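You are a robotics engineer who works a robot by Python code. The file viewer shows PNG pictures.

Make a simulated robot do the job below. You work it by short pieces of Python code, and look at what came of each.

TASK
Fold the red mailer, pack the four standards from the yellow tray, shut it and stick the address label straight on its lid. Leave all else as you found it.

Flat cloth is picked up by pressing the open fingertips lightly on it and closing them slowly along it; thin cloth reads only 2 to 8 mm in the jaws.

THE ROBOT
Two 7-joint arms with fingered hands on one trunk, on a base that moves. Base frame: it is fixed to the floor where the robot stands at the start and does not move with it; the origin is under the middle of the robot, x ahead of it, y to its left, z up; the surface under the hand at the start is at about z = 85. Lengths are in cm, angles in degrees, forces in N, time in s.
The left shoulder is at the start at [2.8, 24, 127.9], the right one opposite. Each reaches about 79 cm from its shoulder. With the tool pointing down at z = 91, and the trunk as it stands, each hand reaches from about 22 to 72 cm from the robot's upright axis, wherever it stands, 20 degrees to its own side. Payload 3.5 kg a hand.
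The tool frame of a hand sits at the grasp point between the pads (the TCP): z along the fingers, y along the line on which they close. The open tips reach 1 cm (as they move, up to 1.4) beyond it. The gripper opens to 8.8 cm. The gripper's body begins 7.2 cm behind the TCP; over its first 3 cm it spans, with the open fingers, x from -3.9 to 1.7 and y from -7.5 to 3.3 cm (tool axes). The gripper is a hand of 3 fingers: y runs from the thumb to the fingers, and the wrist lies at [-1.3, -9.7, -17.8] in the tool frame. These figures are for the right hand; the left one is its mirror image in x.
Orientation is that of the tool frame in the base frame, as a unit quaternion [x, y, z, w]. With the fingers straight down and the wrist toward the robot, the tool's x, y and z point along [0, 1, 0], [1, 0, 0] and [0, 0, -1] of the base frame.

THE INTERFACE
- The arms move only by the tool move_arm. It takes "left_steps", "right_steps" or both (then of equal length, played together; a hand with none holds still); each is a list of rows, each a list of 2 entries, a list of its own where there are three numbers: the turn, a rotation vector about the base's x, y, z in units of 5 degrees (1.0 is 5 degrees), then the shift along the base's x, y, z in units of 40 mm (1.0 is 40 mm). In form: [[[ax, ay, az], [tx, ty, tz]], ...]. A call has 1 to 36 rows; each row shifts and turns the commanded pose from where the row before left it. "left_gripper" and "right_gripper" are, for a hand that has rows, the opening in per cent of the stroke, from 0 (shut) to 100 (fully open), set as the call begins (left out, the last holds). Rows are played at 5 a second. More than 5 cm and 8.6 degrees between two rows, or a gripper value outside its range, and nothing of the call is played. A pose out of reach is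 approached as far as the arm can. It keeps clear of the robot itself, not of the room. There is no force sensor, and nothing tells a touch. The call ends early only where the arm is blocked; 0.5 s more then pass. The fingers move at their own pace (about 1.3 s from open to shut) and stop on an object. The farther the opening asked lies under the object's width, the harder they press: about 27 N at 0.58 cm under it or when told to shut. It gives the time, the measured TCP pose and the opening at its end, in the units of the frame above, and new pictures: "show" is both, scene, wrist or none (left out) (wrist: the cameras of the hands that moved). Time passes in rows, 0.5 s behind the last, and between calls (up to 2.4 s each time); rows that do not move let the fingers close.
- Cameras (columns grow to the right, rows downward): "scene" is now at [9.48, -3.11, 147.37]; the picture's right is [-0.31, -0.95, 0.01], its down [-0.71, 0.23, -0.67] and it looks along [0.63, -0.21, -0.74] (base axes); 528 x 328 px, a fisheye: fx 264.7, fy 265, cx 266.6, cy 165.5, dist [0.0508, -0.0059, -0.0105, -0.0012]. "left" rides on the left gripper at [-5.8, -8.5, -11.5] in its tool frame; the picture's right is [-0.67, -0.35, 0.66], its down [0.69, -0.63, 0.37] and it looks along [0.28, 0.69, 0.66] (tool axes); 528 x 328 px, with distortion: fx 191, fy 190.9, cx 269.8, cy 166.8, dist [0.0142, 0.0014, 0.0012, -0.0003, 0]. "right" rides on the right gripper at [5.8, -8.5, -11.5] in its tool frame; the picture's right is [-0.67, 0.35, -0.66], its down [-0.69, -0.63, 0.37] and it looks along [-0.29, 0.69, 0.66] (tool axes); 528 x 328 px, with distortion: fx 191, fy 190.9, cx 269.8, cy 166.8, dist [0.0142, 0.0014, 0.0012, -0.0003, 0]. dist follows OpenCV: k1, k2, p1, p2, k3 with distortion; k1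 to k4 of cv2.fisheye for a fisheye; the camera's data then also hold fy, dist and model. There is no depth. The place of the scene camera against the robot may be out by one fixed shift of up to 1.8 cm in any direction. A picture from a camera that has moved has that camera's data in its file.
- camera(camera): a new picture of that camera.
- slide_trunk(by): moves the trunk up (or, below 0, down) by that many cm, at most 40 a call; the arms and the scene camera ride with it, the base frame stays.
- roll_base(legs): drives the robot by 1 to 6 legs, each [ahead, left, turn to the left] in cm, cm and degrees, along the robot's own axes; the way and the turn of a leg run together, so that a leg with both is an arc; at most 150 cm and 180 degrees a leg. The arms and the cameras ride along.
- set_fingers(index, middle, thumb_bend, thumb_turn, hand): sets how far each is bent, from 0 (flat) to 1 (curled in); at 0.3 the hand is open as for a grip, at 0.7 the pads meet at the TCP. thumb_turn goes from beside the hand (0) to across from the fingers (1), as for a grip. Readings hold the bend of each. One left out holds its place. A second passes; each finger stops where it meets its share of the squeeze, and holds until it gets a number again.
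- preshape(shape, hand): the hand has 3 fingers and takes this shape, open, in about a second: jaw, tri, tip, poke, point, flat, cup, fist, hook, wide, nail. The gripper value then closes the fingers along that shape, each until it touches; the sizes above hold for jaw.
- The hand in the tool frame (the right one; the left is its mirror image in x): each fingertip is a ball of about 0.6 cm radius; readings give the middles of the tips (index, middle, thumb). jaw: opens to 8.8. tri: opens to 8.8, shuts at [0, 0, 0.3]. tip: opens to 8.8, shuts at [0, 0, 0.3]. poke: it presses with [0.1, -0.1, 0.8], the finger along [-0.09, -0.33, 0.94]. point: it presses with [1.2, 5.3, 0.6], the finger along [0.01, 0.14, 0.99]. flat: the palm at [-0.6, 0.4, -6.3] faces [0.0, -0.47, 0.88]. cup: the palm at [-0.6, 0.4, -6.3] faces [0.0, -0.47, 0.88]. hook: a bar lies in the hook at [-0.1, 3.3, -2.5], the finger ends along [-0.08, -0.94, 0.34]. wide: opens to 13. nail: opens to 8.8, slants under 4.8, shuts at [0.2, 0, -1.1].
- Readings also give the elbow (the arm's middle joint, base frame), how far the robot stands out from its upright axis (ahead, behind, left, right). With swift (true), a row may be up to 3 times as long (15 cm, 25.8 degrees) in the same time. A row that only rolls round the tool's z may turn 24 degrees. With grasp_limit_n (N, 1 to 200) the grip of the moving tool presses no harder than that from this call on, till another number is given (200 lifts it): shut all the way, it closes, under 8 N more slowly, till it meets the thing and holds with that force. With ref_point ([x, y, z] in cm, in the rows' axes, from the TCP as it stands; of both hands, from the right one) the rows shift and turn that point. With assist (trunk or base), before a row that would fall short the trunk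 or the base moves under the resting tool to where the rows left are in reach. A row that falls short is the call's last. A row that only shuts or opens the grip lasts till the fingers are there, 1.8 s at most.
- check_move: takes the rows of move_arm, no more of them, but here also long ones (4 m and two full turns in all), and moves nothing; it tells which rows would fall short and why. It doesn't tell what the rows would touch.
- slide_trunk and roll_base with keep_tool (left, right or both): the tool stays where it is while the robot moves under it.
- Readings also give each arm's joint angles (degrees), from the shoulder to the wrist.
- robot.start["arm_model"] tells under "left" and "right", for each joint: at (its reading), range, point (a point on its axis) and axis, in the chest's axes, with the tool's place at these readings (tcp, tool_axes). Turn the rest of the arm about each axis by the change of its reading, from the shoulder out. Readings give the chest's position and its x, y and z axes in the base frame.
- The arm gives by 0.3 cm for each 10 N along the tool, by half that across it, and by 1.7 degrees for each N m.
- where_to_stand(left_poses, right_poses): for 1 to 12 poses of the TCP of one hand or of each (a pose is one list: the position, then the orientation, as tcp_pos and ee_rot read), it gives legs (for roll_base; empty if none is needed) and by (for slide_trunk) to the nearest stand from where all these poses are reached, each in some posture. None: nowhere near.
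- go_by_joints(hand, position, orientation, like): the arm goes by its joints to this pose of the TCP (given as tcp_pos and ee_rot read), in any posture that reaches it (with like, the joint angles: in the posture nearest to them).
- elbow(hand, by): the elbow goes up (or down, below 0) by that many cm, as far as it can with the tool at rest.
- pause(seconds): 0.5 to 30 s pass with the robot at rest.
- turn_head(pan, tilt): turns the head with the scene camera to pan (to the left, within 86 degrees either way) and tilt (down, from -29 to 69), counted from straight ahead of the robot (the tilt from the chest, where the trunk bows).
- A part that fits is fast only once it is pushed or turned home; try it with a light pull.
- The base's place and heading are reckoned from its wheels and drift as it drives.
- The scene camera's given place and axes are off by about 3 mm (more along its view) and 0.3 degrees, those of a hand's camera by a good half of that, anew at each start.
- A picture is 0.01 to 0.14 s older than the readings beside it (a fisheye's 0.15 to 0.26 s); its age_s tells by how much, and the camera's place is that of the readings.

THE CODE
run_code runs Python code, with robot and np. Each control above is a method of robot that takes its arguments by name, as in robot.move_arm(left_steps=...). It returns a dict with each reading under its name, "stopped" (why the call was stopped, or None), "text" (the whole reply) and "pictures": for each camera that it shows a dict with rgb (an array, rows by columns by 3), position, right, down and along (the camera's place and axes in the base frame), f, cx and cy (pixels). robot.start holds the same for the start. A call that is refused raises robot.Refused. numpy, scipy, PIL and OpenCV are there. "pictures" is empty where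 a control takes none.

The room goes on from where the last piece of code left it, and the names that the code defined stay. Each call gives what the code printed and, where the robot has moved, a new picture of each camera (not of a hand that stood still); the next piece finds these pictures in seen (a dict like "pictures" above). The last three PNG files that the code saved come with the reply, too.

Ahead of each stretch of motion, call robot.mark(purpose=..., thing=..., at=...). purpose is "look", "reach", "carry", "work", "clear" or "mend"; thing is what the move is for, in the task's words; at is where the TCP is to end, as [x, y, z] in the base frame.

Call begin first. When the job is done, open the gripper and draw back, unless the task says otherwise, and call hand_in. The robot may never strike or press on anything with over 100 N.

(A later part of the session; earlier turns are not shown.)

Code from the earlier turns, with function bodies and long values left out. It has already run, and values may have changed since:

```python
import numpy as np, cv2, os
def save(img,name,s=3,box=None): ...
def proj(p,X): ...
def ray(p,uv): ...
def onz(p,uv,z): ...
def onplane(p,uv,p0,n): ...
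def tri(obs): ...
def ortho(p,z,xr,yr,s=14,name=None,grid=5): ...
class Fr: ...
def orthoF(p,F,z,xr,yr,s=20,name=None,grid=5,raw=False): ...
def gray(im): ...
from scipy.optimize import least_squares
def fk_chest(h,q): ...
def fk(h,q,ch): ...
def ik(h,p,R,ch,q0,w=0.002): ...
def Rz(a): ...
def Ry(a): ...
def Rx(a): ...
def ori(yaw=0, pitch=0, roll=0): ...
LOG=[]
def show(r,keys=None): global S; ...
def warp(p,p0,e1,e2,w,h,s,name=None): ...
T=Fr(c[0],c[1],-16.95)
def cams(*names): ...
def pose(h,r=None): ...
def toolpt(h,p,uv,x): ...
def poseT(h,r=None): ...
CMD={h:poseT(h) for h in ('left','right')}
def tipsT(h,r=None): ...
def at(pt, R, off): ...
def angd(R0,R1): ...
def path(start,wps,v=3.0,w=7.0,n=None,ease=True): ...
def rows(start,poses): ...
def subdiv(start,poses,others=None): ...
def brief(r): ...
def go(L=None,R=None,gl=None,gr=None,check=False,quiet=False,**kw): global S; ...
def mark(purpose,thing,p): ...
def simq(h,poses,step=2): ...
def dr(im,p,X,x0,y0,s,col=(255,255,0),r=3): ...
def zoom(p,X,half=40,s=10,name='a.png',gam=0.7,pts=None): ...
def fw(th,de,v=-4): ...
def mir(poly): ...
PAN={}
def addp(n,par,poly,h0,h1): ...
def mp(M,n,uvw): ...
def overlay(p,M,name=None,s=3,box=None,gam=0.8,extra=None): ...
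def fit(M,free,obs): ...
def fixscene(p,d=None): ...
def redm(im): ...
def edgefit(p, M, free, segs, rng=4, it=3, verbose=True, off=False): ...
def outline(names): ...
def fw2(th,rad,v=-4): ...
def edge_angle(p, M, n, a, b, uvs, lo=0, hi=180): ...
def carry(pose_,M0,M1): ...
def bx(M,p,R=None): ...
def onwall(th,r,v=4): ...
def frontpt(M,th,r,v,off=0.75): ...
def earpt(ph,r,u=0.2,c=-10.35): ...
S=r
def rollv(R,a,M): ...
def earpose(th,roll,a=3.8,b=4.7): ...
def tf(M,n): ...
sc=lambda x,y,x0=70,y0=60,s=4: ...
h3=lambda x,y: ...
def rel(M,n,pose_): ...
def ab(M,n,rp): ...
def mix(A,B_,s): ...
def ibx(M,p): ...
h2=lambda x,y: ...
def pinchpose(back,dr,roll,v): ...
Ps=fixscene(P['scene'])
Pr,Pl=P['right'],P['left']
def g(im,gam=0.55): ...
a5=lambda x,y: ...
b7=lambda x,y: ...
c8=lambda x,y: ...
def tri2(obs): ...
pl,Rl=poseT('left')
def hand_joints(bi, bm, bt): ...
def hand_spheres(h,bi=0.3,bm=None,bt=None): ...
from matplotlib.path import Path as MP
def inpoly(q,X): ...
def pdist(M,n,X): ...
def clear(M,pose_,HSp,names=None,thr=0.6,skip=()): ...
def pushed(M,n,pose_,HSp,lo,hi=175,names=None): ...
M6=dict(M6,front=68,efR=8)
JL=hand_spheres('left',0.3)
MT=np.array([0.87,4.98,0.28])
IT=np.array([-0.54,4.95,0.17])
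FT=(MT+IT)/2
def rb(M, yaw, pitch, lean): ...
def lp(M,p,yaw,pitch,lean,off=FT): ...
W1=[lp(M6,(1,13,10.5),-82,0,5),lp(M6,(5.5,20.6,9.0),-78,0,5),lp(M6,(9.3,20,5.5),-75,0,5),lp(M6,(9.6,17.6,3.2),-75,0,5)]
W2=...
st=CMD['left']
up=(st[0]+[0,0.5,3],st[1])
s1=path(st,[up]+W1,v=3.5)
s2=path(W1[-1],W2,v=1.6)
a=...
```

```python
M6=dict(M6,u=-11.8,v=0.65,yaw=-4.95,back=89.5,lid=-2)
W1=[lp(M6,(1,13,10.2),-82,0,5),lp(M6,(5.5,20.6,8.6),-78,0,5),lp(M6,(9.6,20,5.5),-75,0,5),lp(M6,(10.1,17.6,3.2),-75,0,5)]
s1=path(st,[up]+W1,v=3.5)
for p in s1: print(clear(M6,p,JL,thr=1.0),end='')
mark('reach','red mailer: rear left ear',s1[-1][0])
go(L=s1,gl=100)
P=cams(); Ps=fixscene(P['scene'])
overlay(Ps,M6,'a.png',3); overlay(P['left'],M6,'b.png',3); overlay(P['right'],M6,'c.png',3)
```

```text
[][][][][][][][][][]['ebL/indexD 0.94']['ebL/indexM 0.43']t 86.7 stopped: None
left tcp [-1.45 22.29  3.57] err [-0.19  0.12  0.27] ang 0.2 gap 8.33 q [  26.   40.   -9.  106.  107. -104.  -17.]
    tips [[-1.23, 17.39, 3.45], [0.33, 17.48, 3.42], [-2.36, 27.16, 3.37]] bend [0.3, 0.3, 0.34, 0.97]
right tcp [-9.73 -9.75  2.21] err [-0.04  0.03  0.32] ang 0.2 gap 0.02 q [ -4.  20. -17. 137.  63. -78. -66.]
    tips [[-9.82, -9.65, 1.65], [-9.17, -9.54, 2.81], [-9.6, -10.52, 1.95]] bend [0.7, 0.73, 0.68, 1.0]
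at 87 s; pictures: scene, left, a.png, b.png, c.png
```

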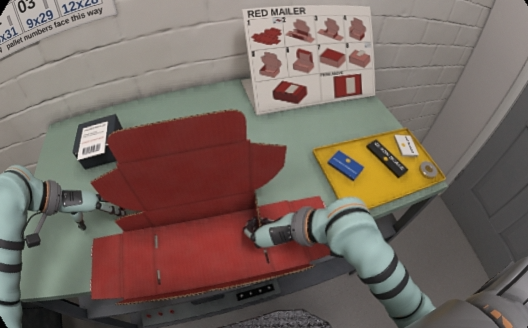

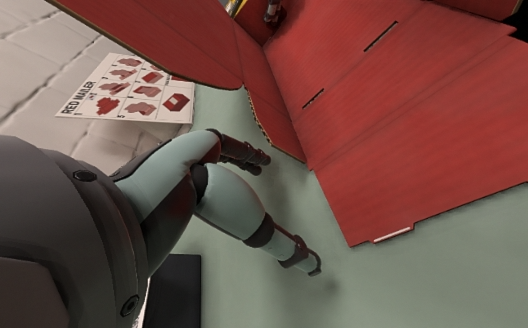

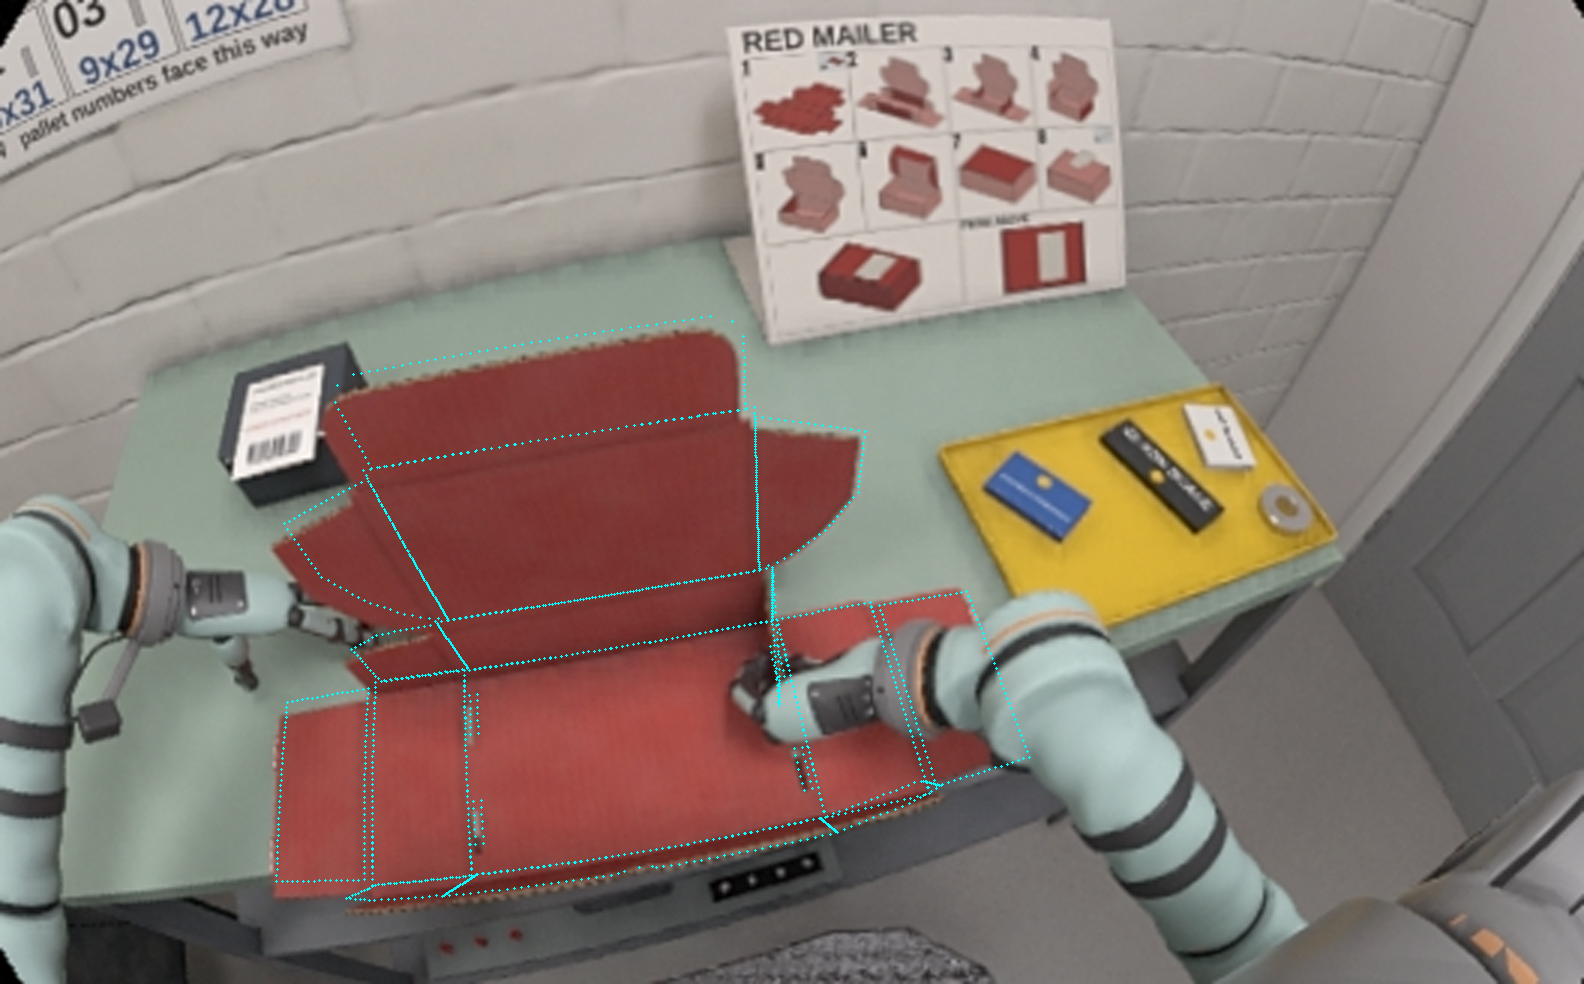

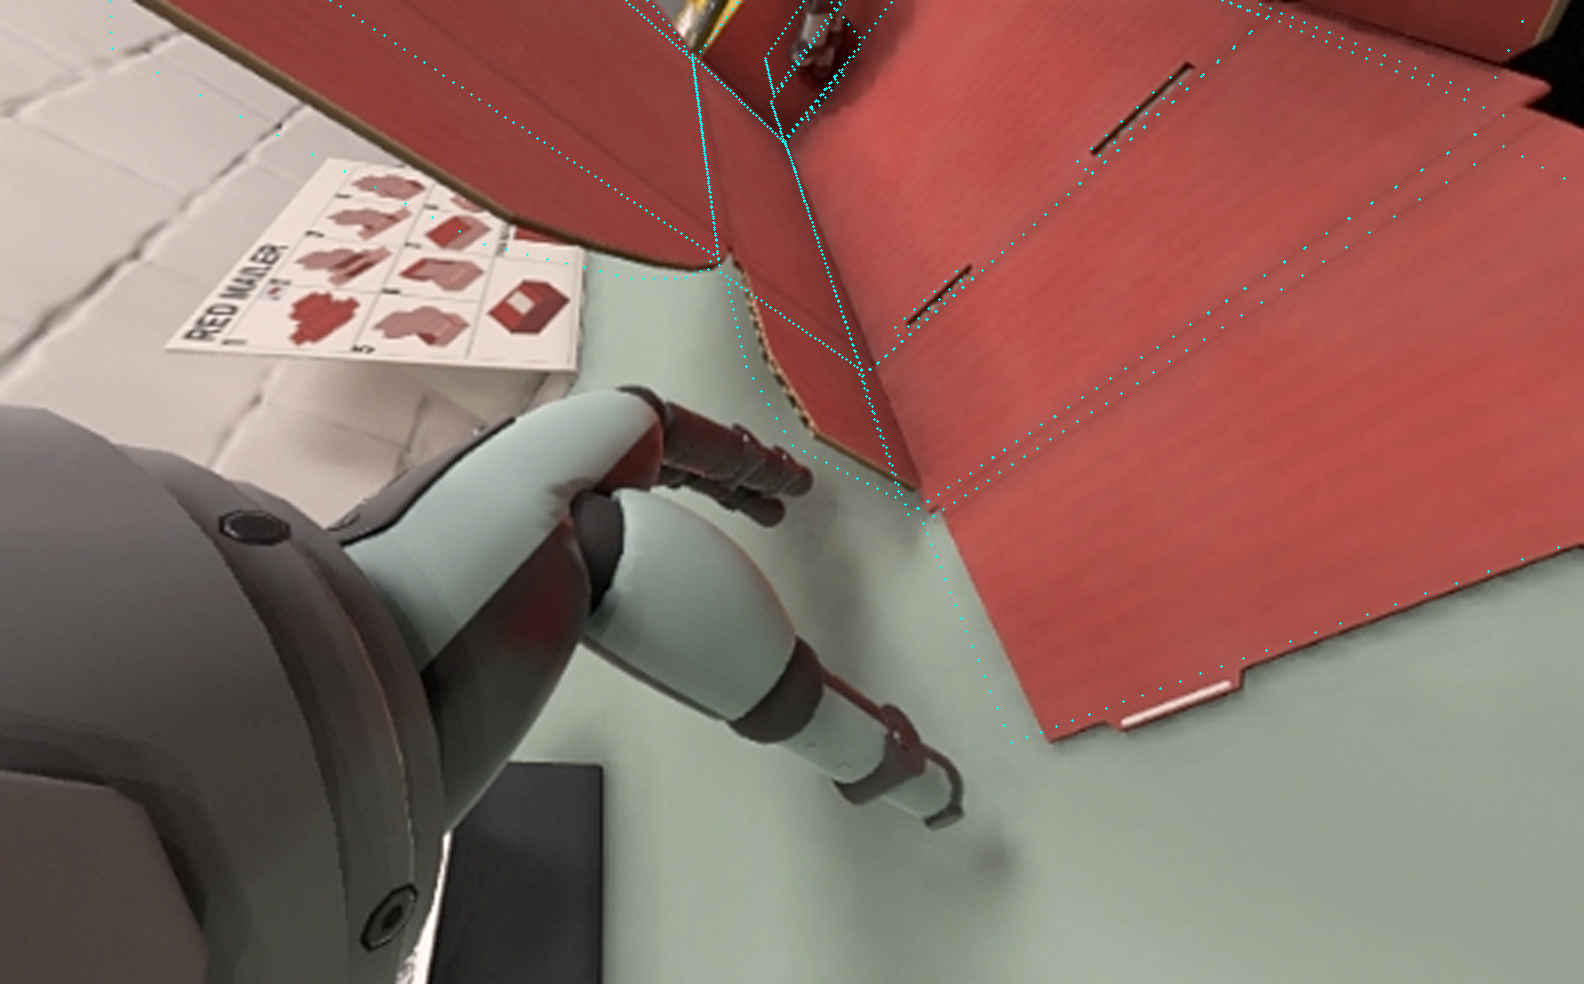

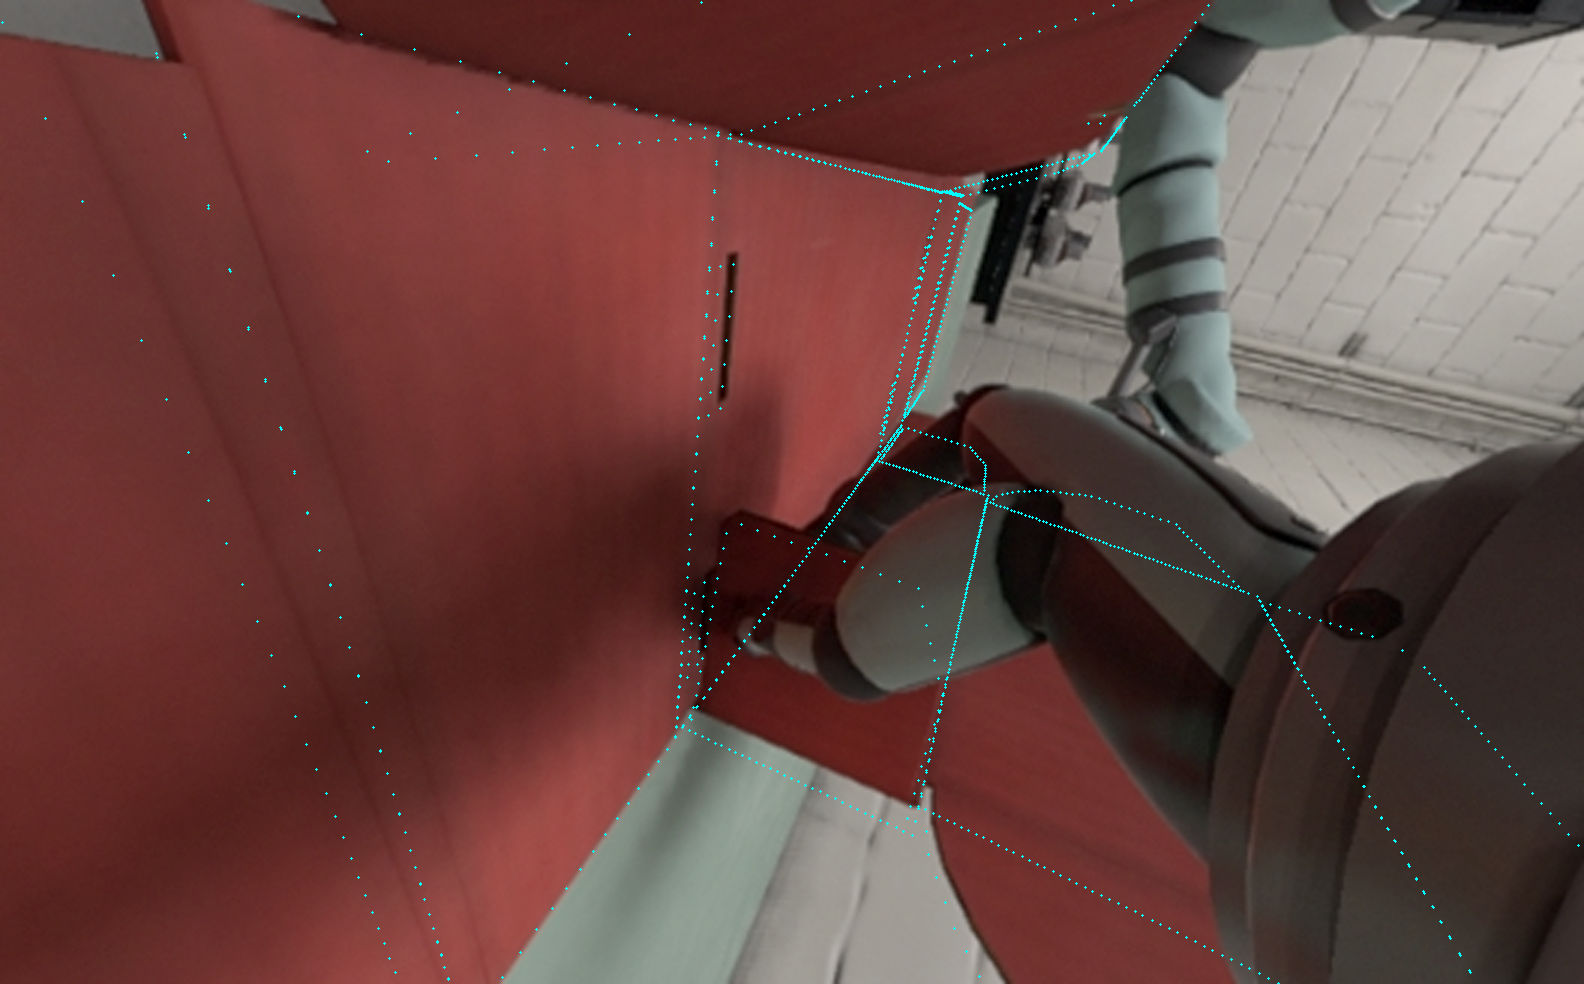

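```python
Pr,Pl=P['right'],P['left']
obs=[(Pl,'base',(-2.45,10.975),h3(1092,154)),(Pl,'base',(-5.45,10.975),h3(1192,65)),(Pl,'base',(2.45,10.975),h3(971,267)),(Pl,'base',(5.45,10.975),h3(908,324)),
(Pl,'inL',(6.85,26.3),h3(1051,741)),(Pl,'sideL',(7.55,18.75),h3(932,514)),(Pl,'sideL',(-7.55,18.75),h3(1550,91)),(Pl,'ebL',(12.7,18.3),h3(815,434)),(Pl,'ebL',(8.1,18.3),h3(915,487)),
(Pr,'base',(-2.45,-10.975),h3(722,401)),(Pr,'base',(-5.45,-10.975),h3(733,254)),(Pr,'ebR',(14.35,-11.3),h3(921,808)),(Pr,'ebR',(8.1,-18.3),h3(741,511)),(Pr,'sideR',(-7.15,-18.75),h3(194,64)),
(Ps,'lid',(29.15,10.4),h3(358,487)),(Ps,'lid',(29.15,-10.4),h3(751,422)),(Ps,'flR',(26.2,-16.6),h3(861,439)),(Ps,'flL',(26.2,16.6),h3(273,545)),(Ps,'inL',(-6.85,26.3),h3(274,896)),(Ps,'inR',(6.85,-26.3),h3(961,588))]
M7=fit(M6,['u','v','yaw','w','tx','ty','back','lid','ebR','ebL'],obs)
for r in LOG[-14:]:
    pass
print(poseT('left')[0]-CMD['left'][0])
M7f=dict(M7,w=0.05,tx=0,ty=0)
overlay(Pl,M7,'b.png',3); overlay(Pr,M7,'c.png',6,(190,150,340,290),gam=0.5)
```

```text
{'u': -12.11, 'v': 0.86, 'yaw': -3.94, 'w': 0.18, 'tx': -0.46, 'ty': -0.25, 'back': 92.4, 'lid': -3.6, 'ebR': 99.16, 'ebL': 0.36} res [ 2.  -0.2  0.9  0.1  0.2  0.5  0.1  0.6 -1.6  1.4 -1.7 -0.7  0.6 -0.7  1.3 -0.1 -0.1  2.1  0.7  1.6  1.   1.8 -1.2  0.9 -0.1 -0.2 -0.7 -0.5 -2.4  1.1 -1.
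 -1.  -0.1 -0.1 -0.  -0.3  0.9 -1.3  0.6  0.1]
[-0.19  0.12  0.27]
at 87 s; pictures: b.png, c.png
```

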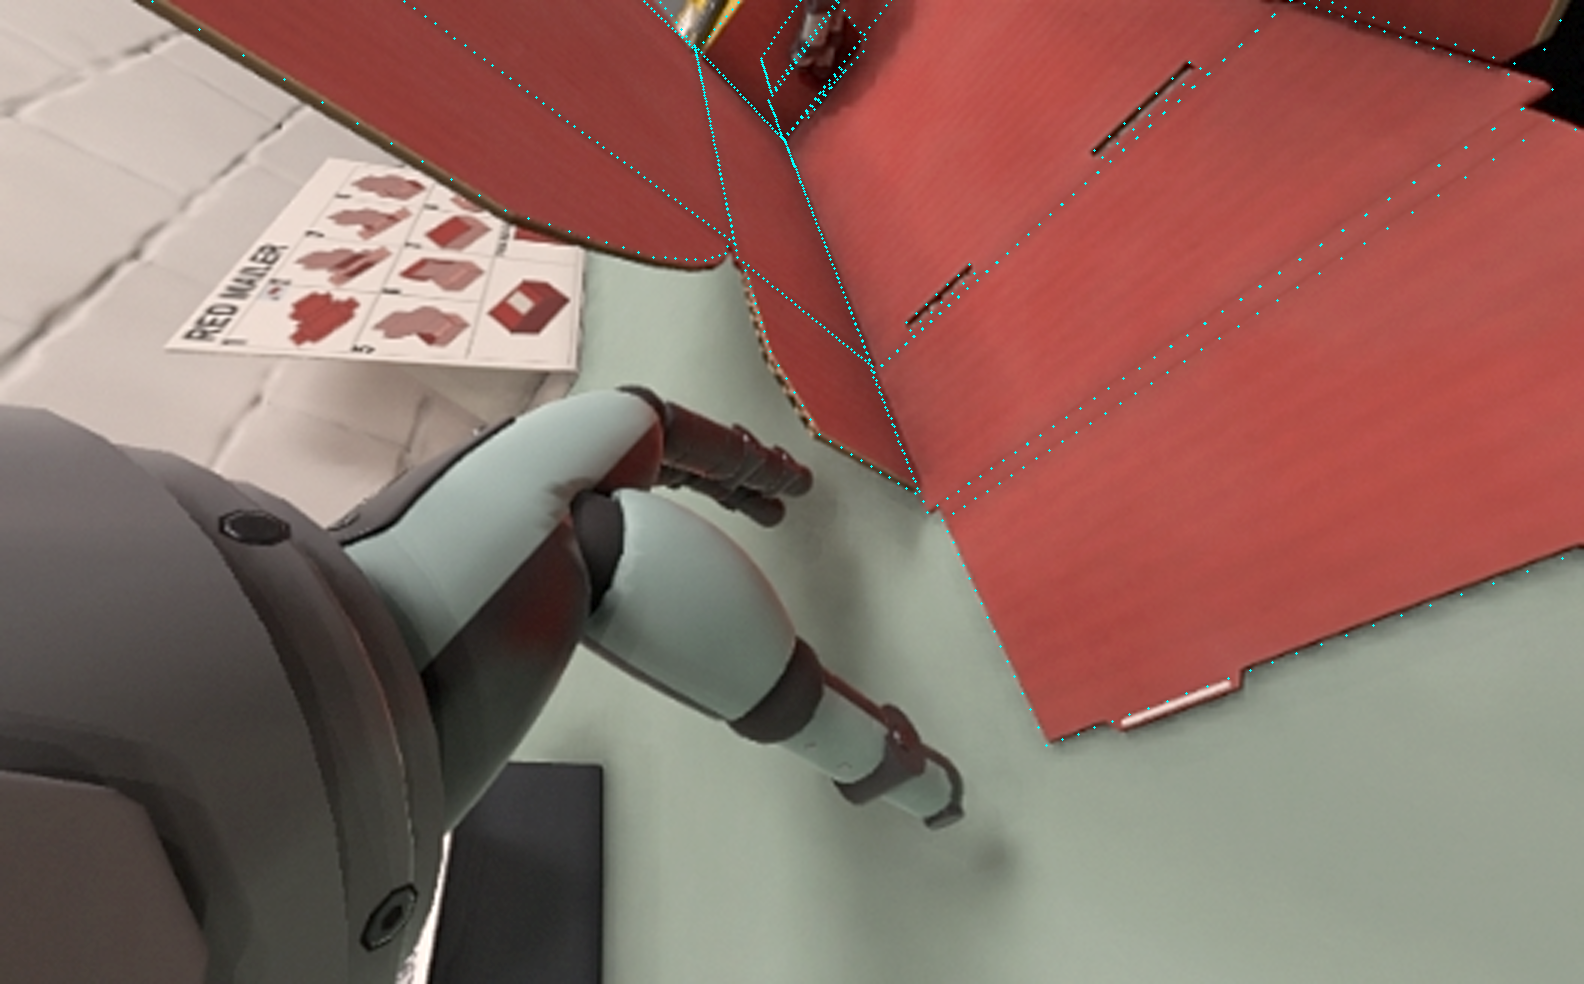

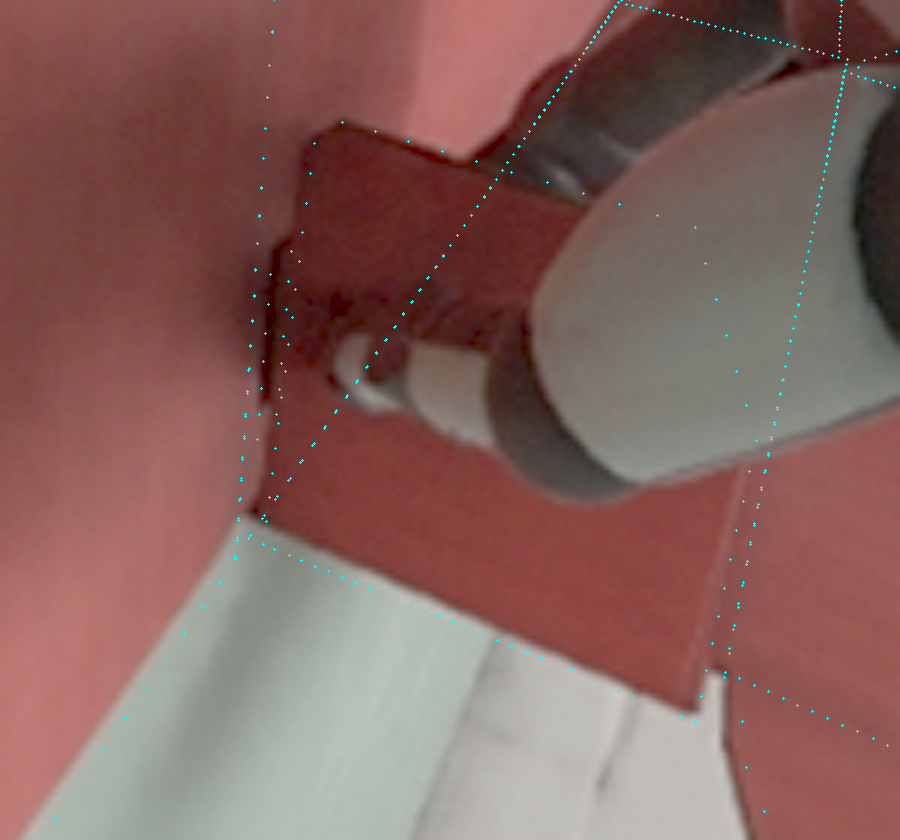

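```python
M7f=dict(M7f,back=91.5)
W2=[lp(M7f,(7.8,17.3,2.9),-75,0,6),lp(M7f,(5.3,16.3,2.9),-72,0,8),lp(M7f,(3.5,14.4,2.9),-68,0,10),lp(M7f,(2.6,11.8,2.9),-65,0,12),lp(M7f,(2.5,8.8,2.9),-62,0,13),lp(M7f,(3.4,6.2,2.9),-60,0,14),lp(M7f,(4.9,5.2,2.9),-60,0,14)]
s2=path(CMD['left'],W2,v=1.6)
a=0;A=[]
for p in s2:
    a,who=pushed(M7f,'ebL',p,JL,a); A.append(a); print(a,who,clear(dict(M7f,ebL=a),p,JL,thr=0.8,skip=['ebL']))
pr,Rr=CMD['right']
sR=[(pr+np.array([0,0,-0.45])*np.clip((a-105)/40,0,1),Rr) for a in A]
mark('work','red mailer: rear left ear in',s2[-1][0])
go(L=s2,R=sR)
P=cams(); Ps=fixscene(P['scene'])
M8=dict(M7f,ebL=167)
overlay(Ps,M8,'a.png',3); overlay(P['left'],M8,'b.png',3); overlay(P['right'],M8,'c.png',3)
```

```text
0.0 None []
6.0 ('indexM', [13.3, 17.7, -0.8]) []
15.0 ('indexM', [13.2, 17.7, -0.7]) []
26.0 ('indexM', [13.2, 17.7, -0.8]) []
39.0 ('indexM', [13.2, 17.7, -0.8]) []
52.0 ('indexM', [12.9, 17.6, -0.8]) []
67.0 ('indexM', [11.6, 17.1, -0.8]) []
84.0 ('indexD', [10.3, 16.7, -0.7]) []
101.0 ('indexD', [10.3, 16.8, -0.7]) []
117.0 ('middleM', [11.8, 16.0, -0.8]) []
131.0 ('middleM', [11.8, 16.4, -0.8]) []
143.0 ('middleD', [10.4, 16.7, -0.7]) []
152.0 ('middleD', [10.4, 17.1, -0.7]) []
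160.0 ('middleD', [10.4, 17.3, -0.7]) []
169.0 ('middleD', [10.4, 17.3, -0.7]) []
t 90.9 stopped: None
left tcp [-9.34 10.16  2.55] err [-0.17  0.07  0.07] ang 0.3 gap 8.09 q [ 10.  21. -19. 134.  66. -99.   4.]
    tips [[-7.58, 5.41, 2.89], [-6.32, 6.04, 3.02], [-11.49, 14.58, 1.85]] bend [0.3, 0.3, 0.34, 0.97]
right tcp [-9.79 -9.87  2.09] err [-0.1  -0.09  0.65] ang 0.2 gap 0.02 q [ -4.  20. -17. 136.  63. -77. -67.]
    tips [[-9.96, -9.87, 1.44], [-9.26, -9.78, 2.67], [-9.51, -10.73, 1.95]] bend [0.71, 0.73, 0.68, 1.0]
at 91 s; pictures: scene, left, a.png, b.png, c.png
```

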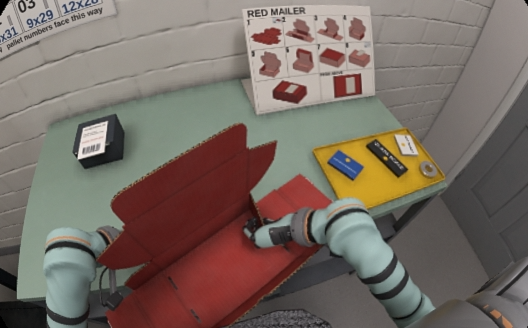

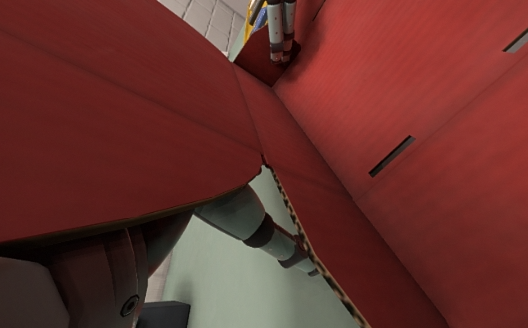

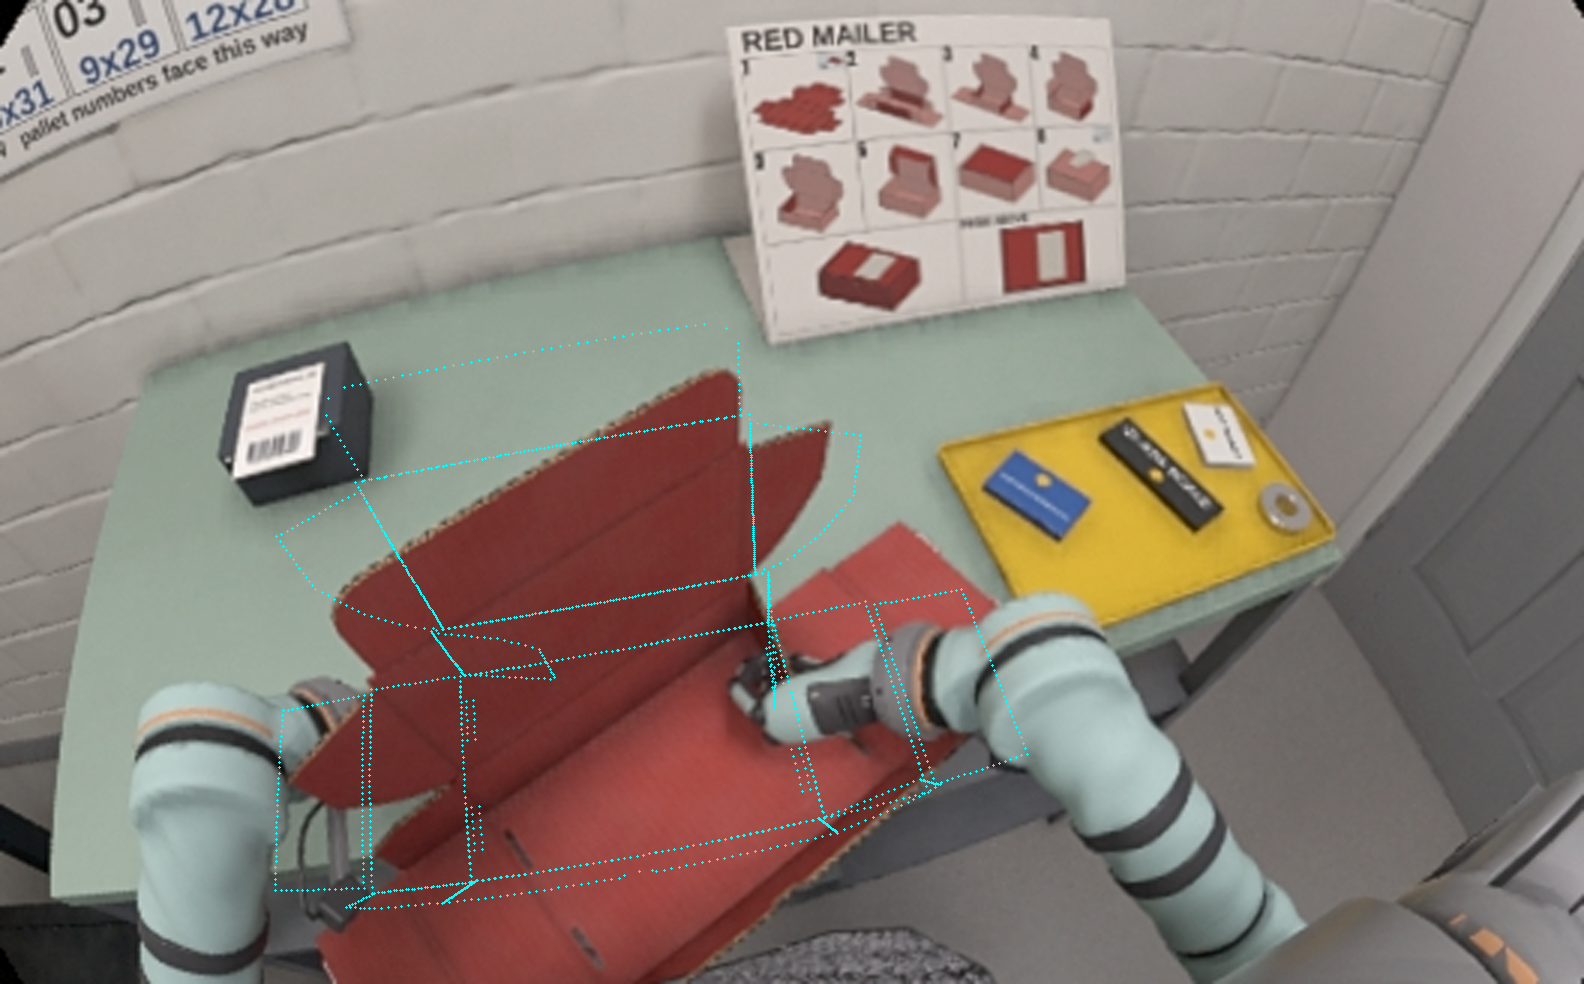

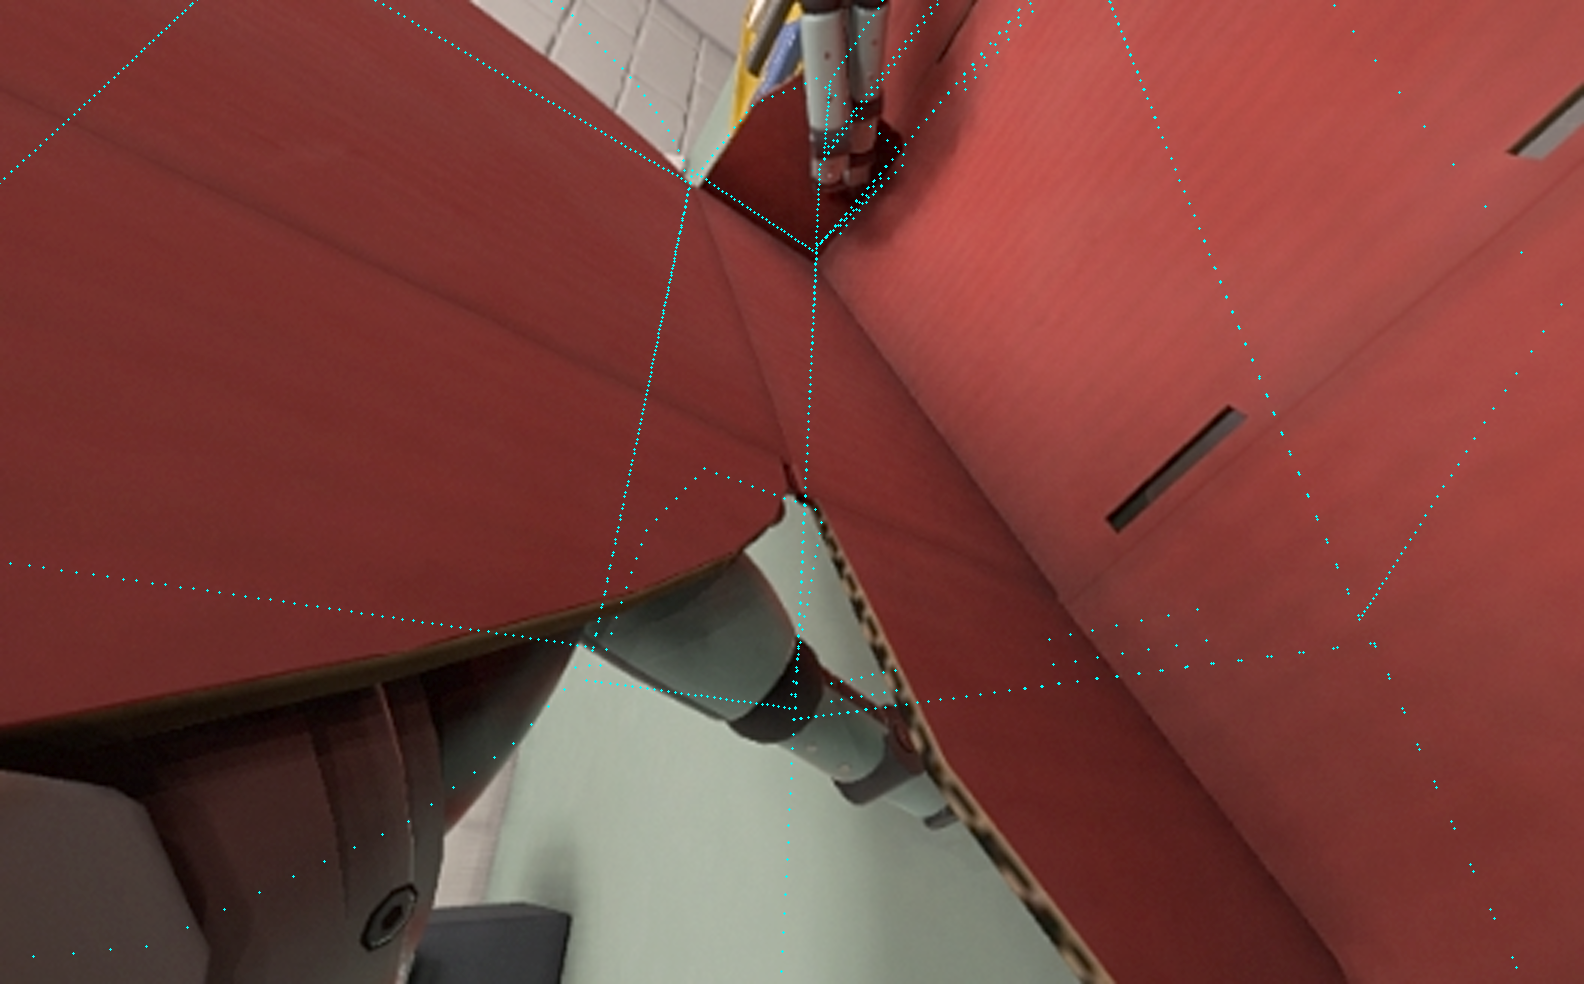

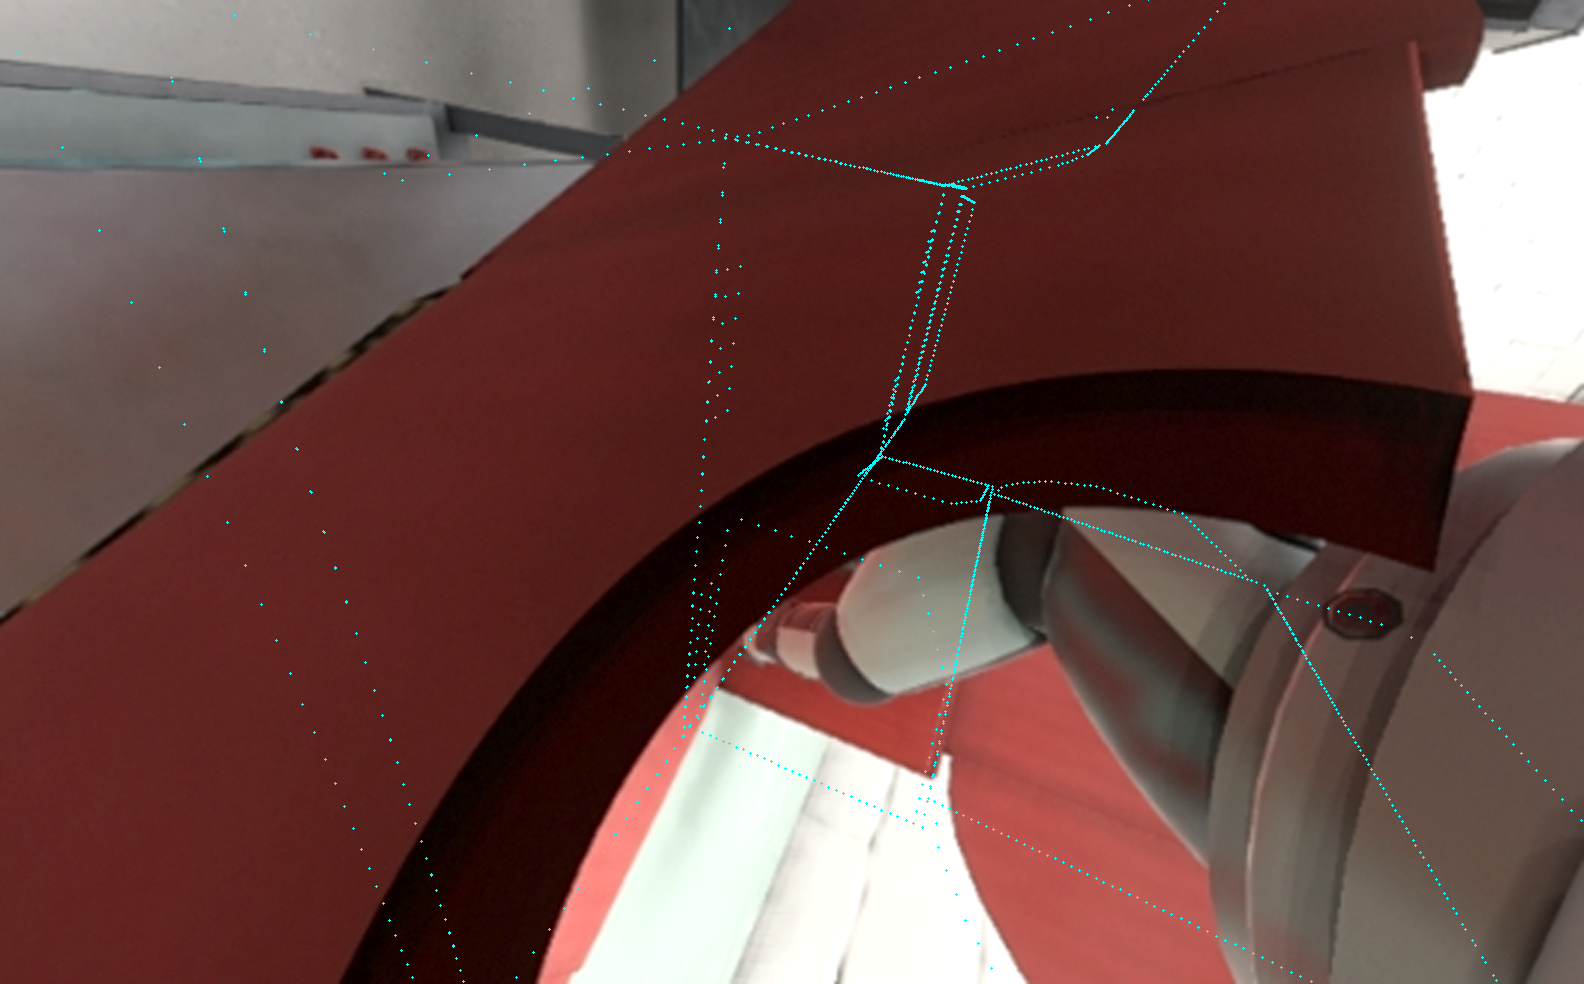

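```python
Pr,Pl=P['right'],P['left']
obs=[(Pl,'base',(2.45,10.975),h3(1237,411)),(Pl,'base',(5.45,10.975),h3(1113,524)),(Pl,'base',(-2.45,10.975),h3(1525,156)),(Pl,'ebR',(14.35,-11.3),h3(698,186)),(Pl,'ebR',(8.1,-18.3),h3(880,120)),(Pl,'ebL',(14.05,15.8),h3(935,765)),(Pl,'back',(7.5,11.4),h3(1062,603)),
(Pr,'ebR',(14.35,-11.3),h3(935,778)),
(Ps,'lid',(29.15,-10.4),h3(748,440)),(Ps,'flR',(26.2,-16.6),h3(830,422)),(Ps,'flL',(26.2,16.6),h3(288,777)),(Ps,'inR',(6.85,-26.3),h3(899,522)),(Ps,'inL',(6.85,26.3),h3(316,937)),(Ps,'base',(5.45,10.975),h3(508,832)),(Ps,'base',(-2.45,10.975),h3(575,930)),(Ps,'base',(-5.45,10.975),h3(600,966))]
M8=fit(dict(M7f,u=-16,v=-2,yaw=22),['u','v','yaw','w','tx','ty','back','lid','ebR','ebL'],obs)
overlay(Ps,M8,'a.png',3); overlay(Pl,M8,'b.png',3)
save(g(Pl['rgb']),'c.png',8,(300,150,480,328))
print(clear(M8,poseT('left'),JL,thr=1.5)); JR=hand_spheres('right',0.7); print(clear(M8,poseT('right'),JR,thr=1.5))
```

```text
{'u': -16.46, 'v': -2.43, 'yaw': 23.44, 'w': 0.02, 'tx': -0.29, 'ty': -1.28, 'back': 93.63, 'lid': -1.48, 'ebR': 80.28, 'ebL': -0.33} res [-0.1  1.  -0.5  0.6  2.9 -1.2 -1.9 -1.4  0.1  2.7  1.3  1.8 -3.5  0.2 -3.   5.6 -0.  -0.1  1.2 -0.6  0.9 -0.8  1.  -1.   0.8 -0.7  0.6 -1.2  1.  -1.3  2.2
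 -0.6]
['lid/palm 0.74', 'flL/wrist -1.98', 'table/thumbD 1.23']
['base/indexD 0.53', 'efR/cam 0.58', 'ebR/thumbM 0.63', 'sideR/thumbD 1.48', 'table/indexD 0.90']
at 91 s; pictures: a.png, b.png, c.png
```

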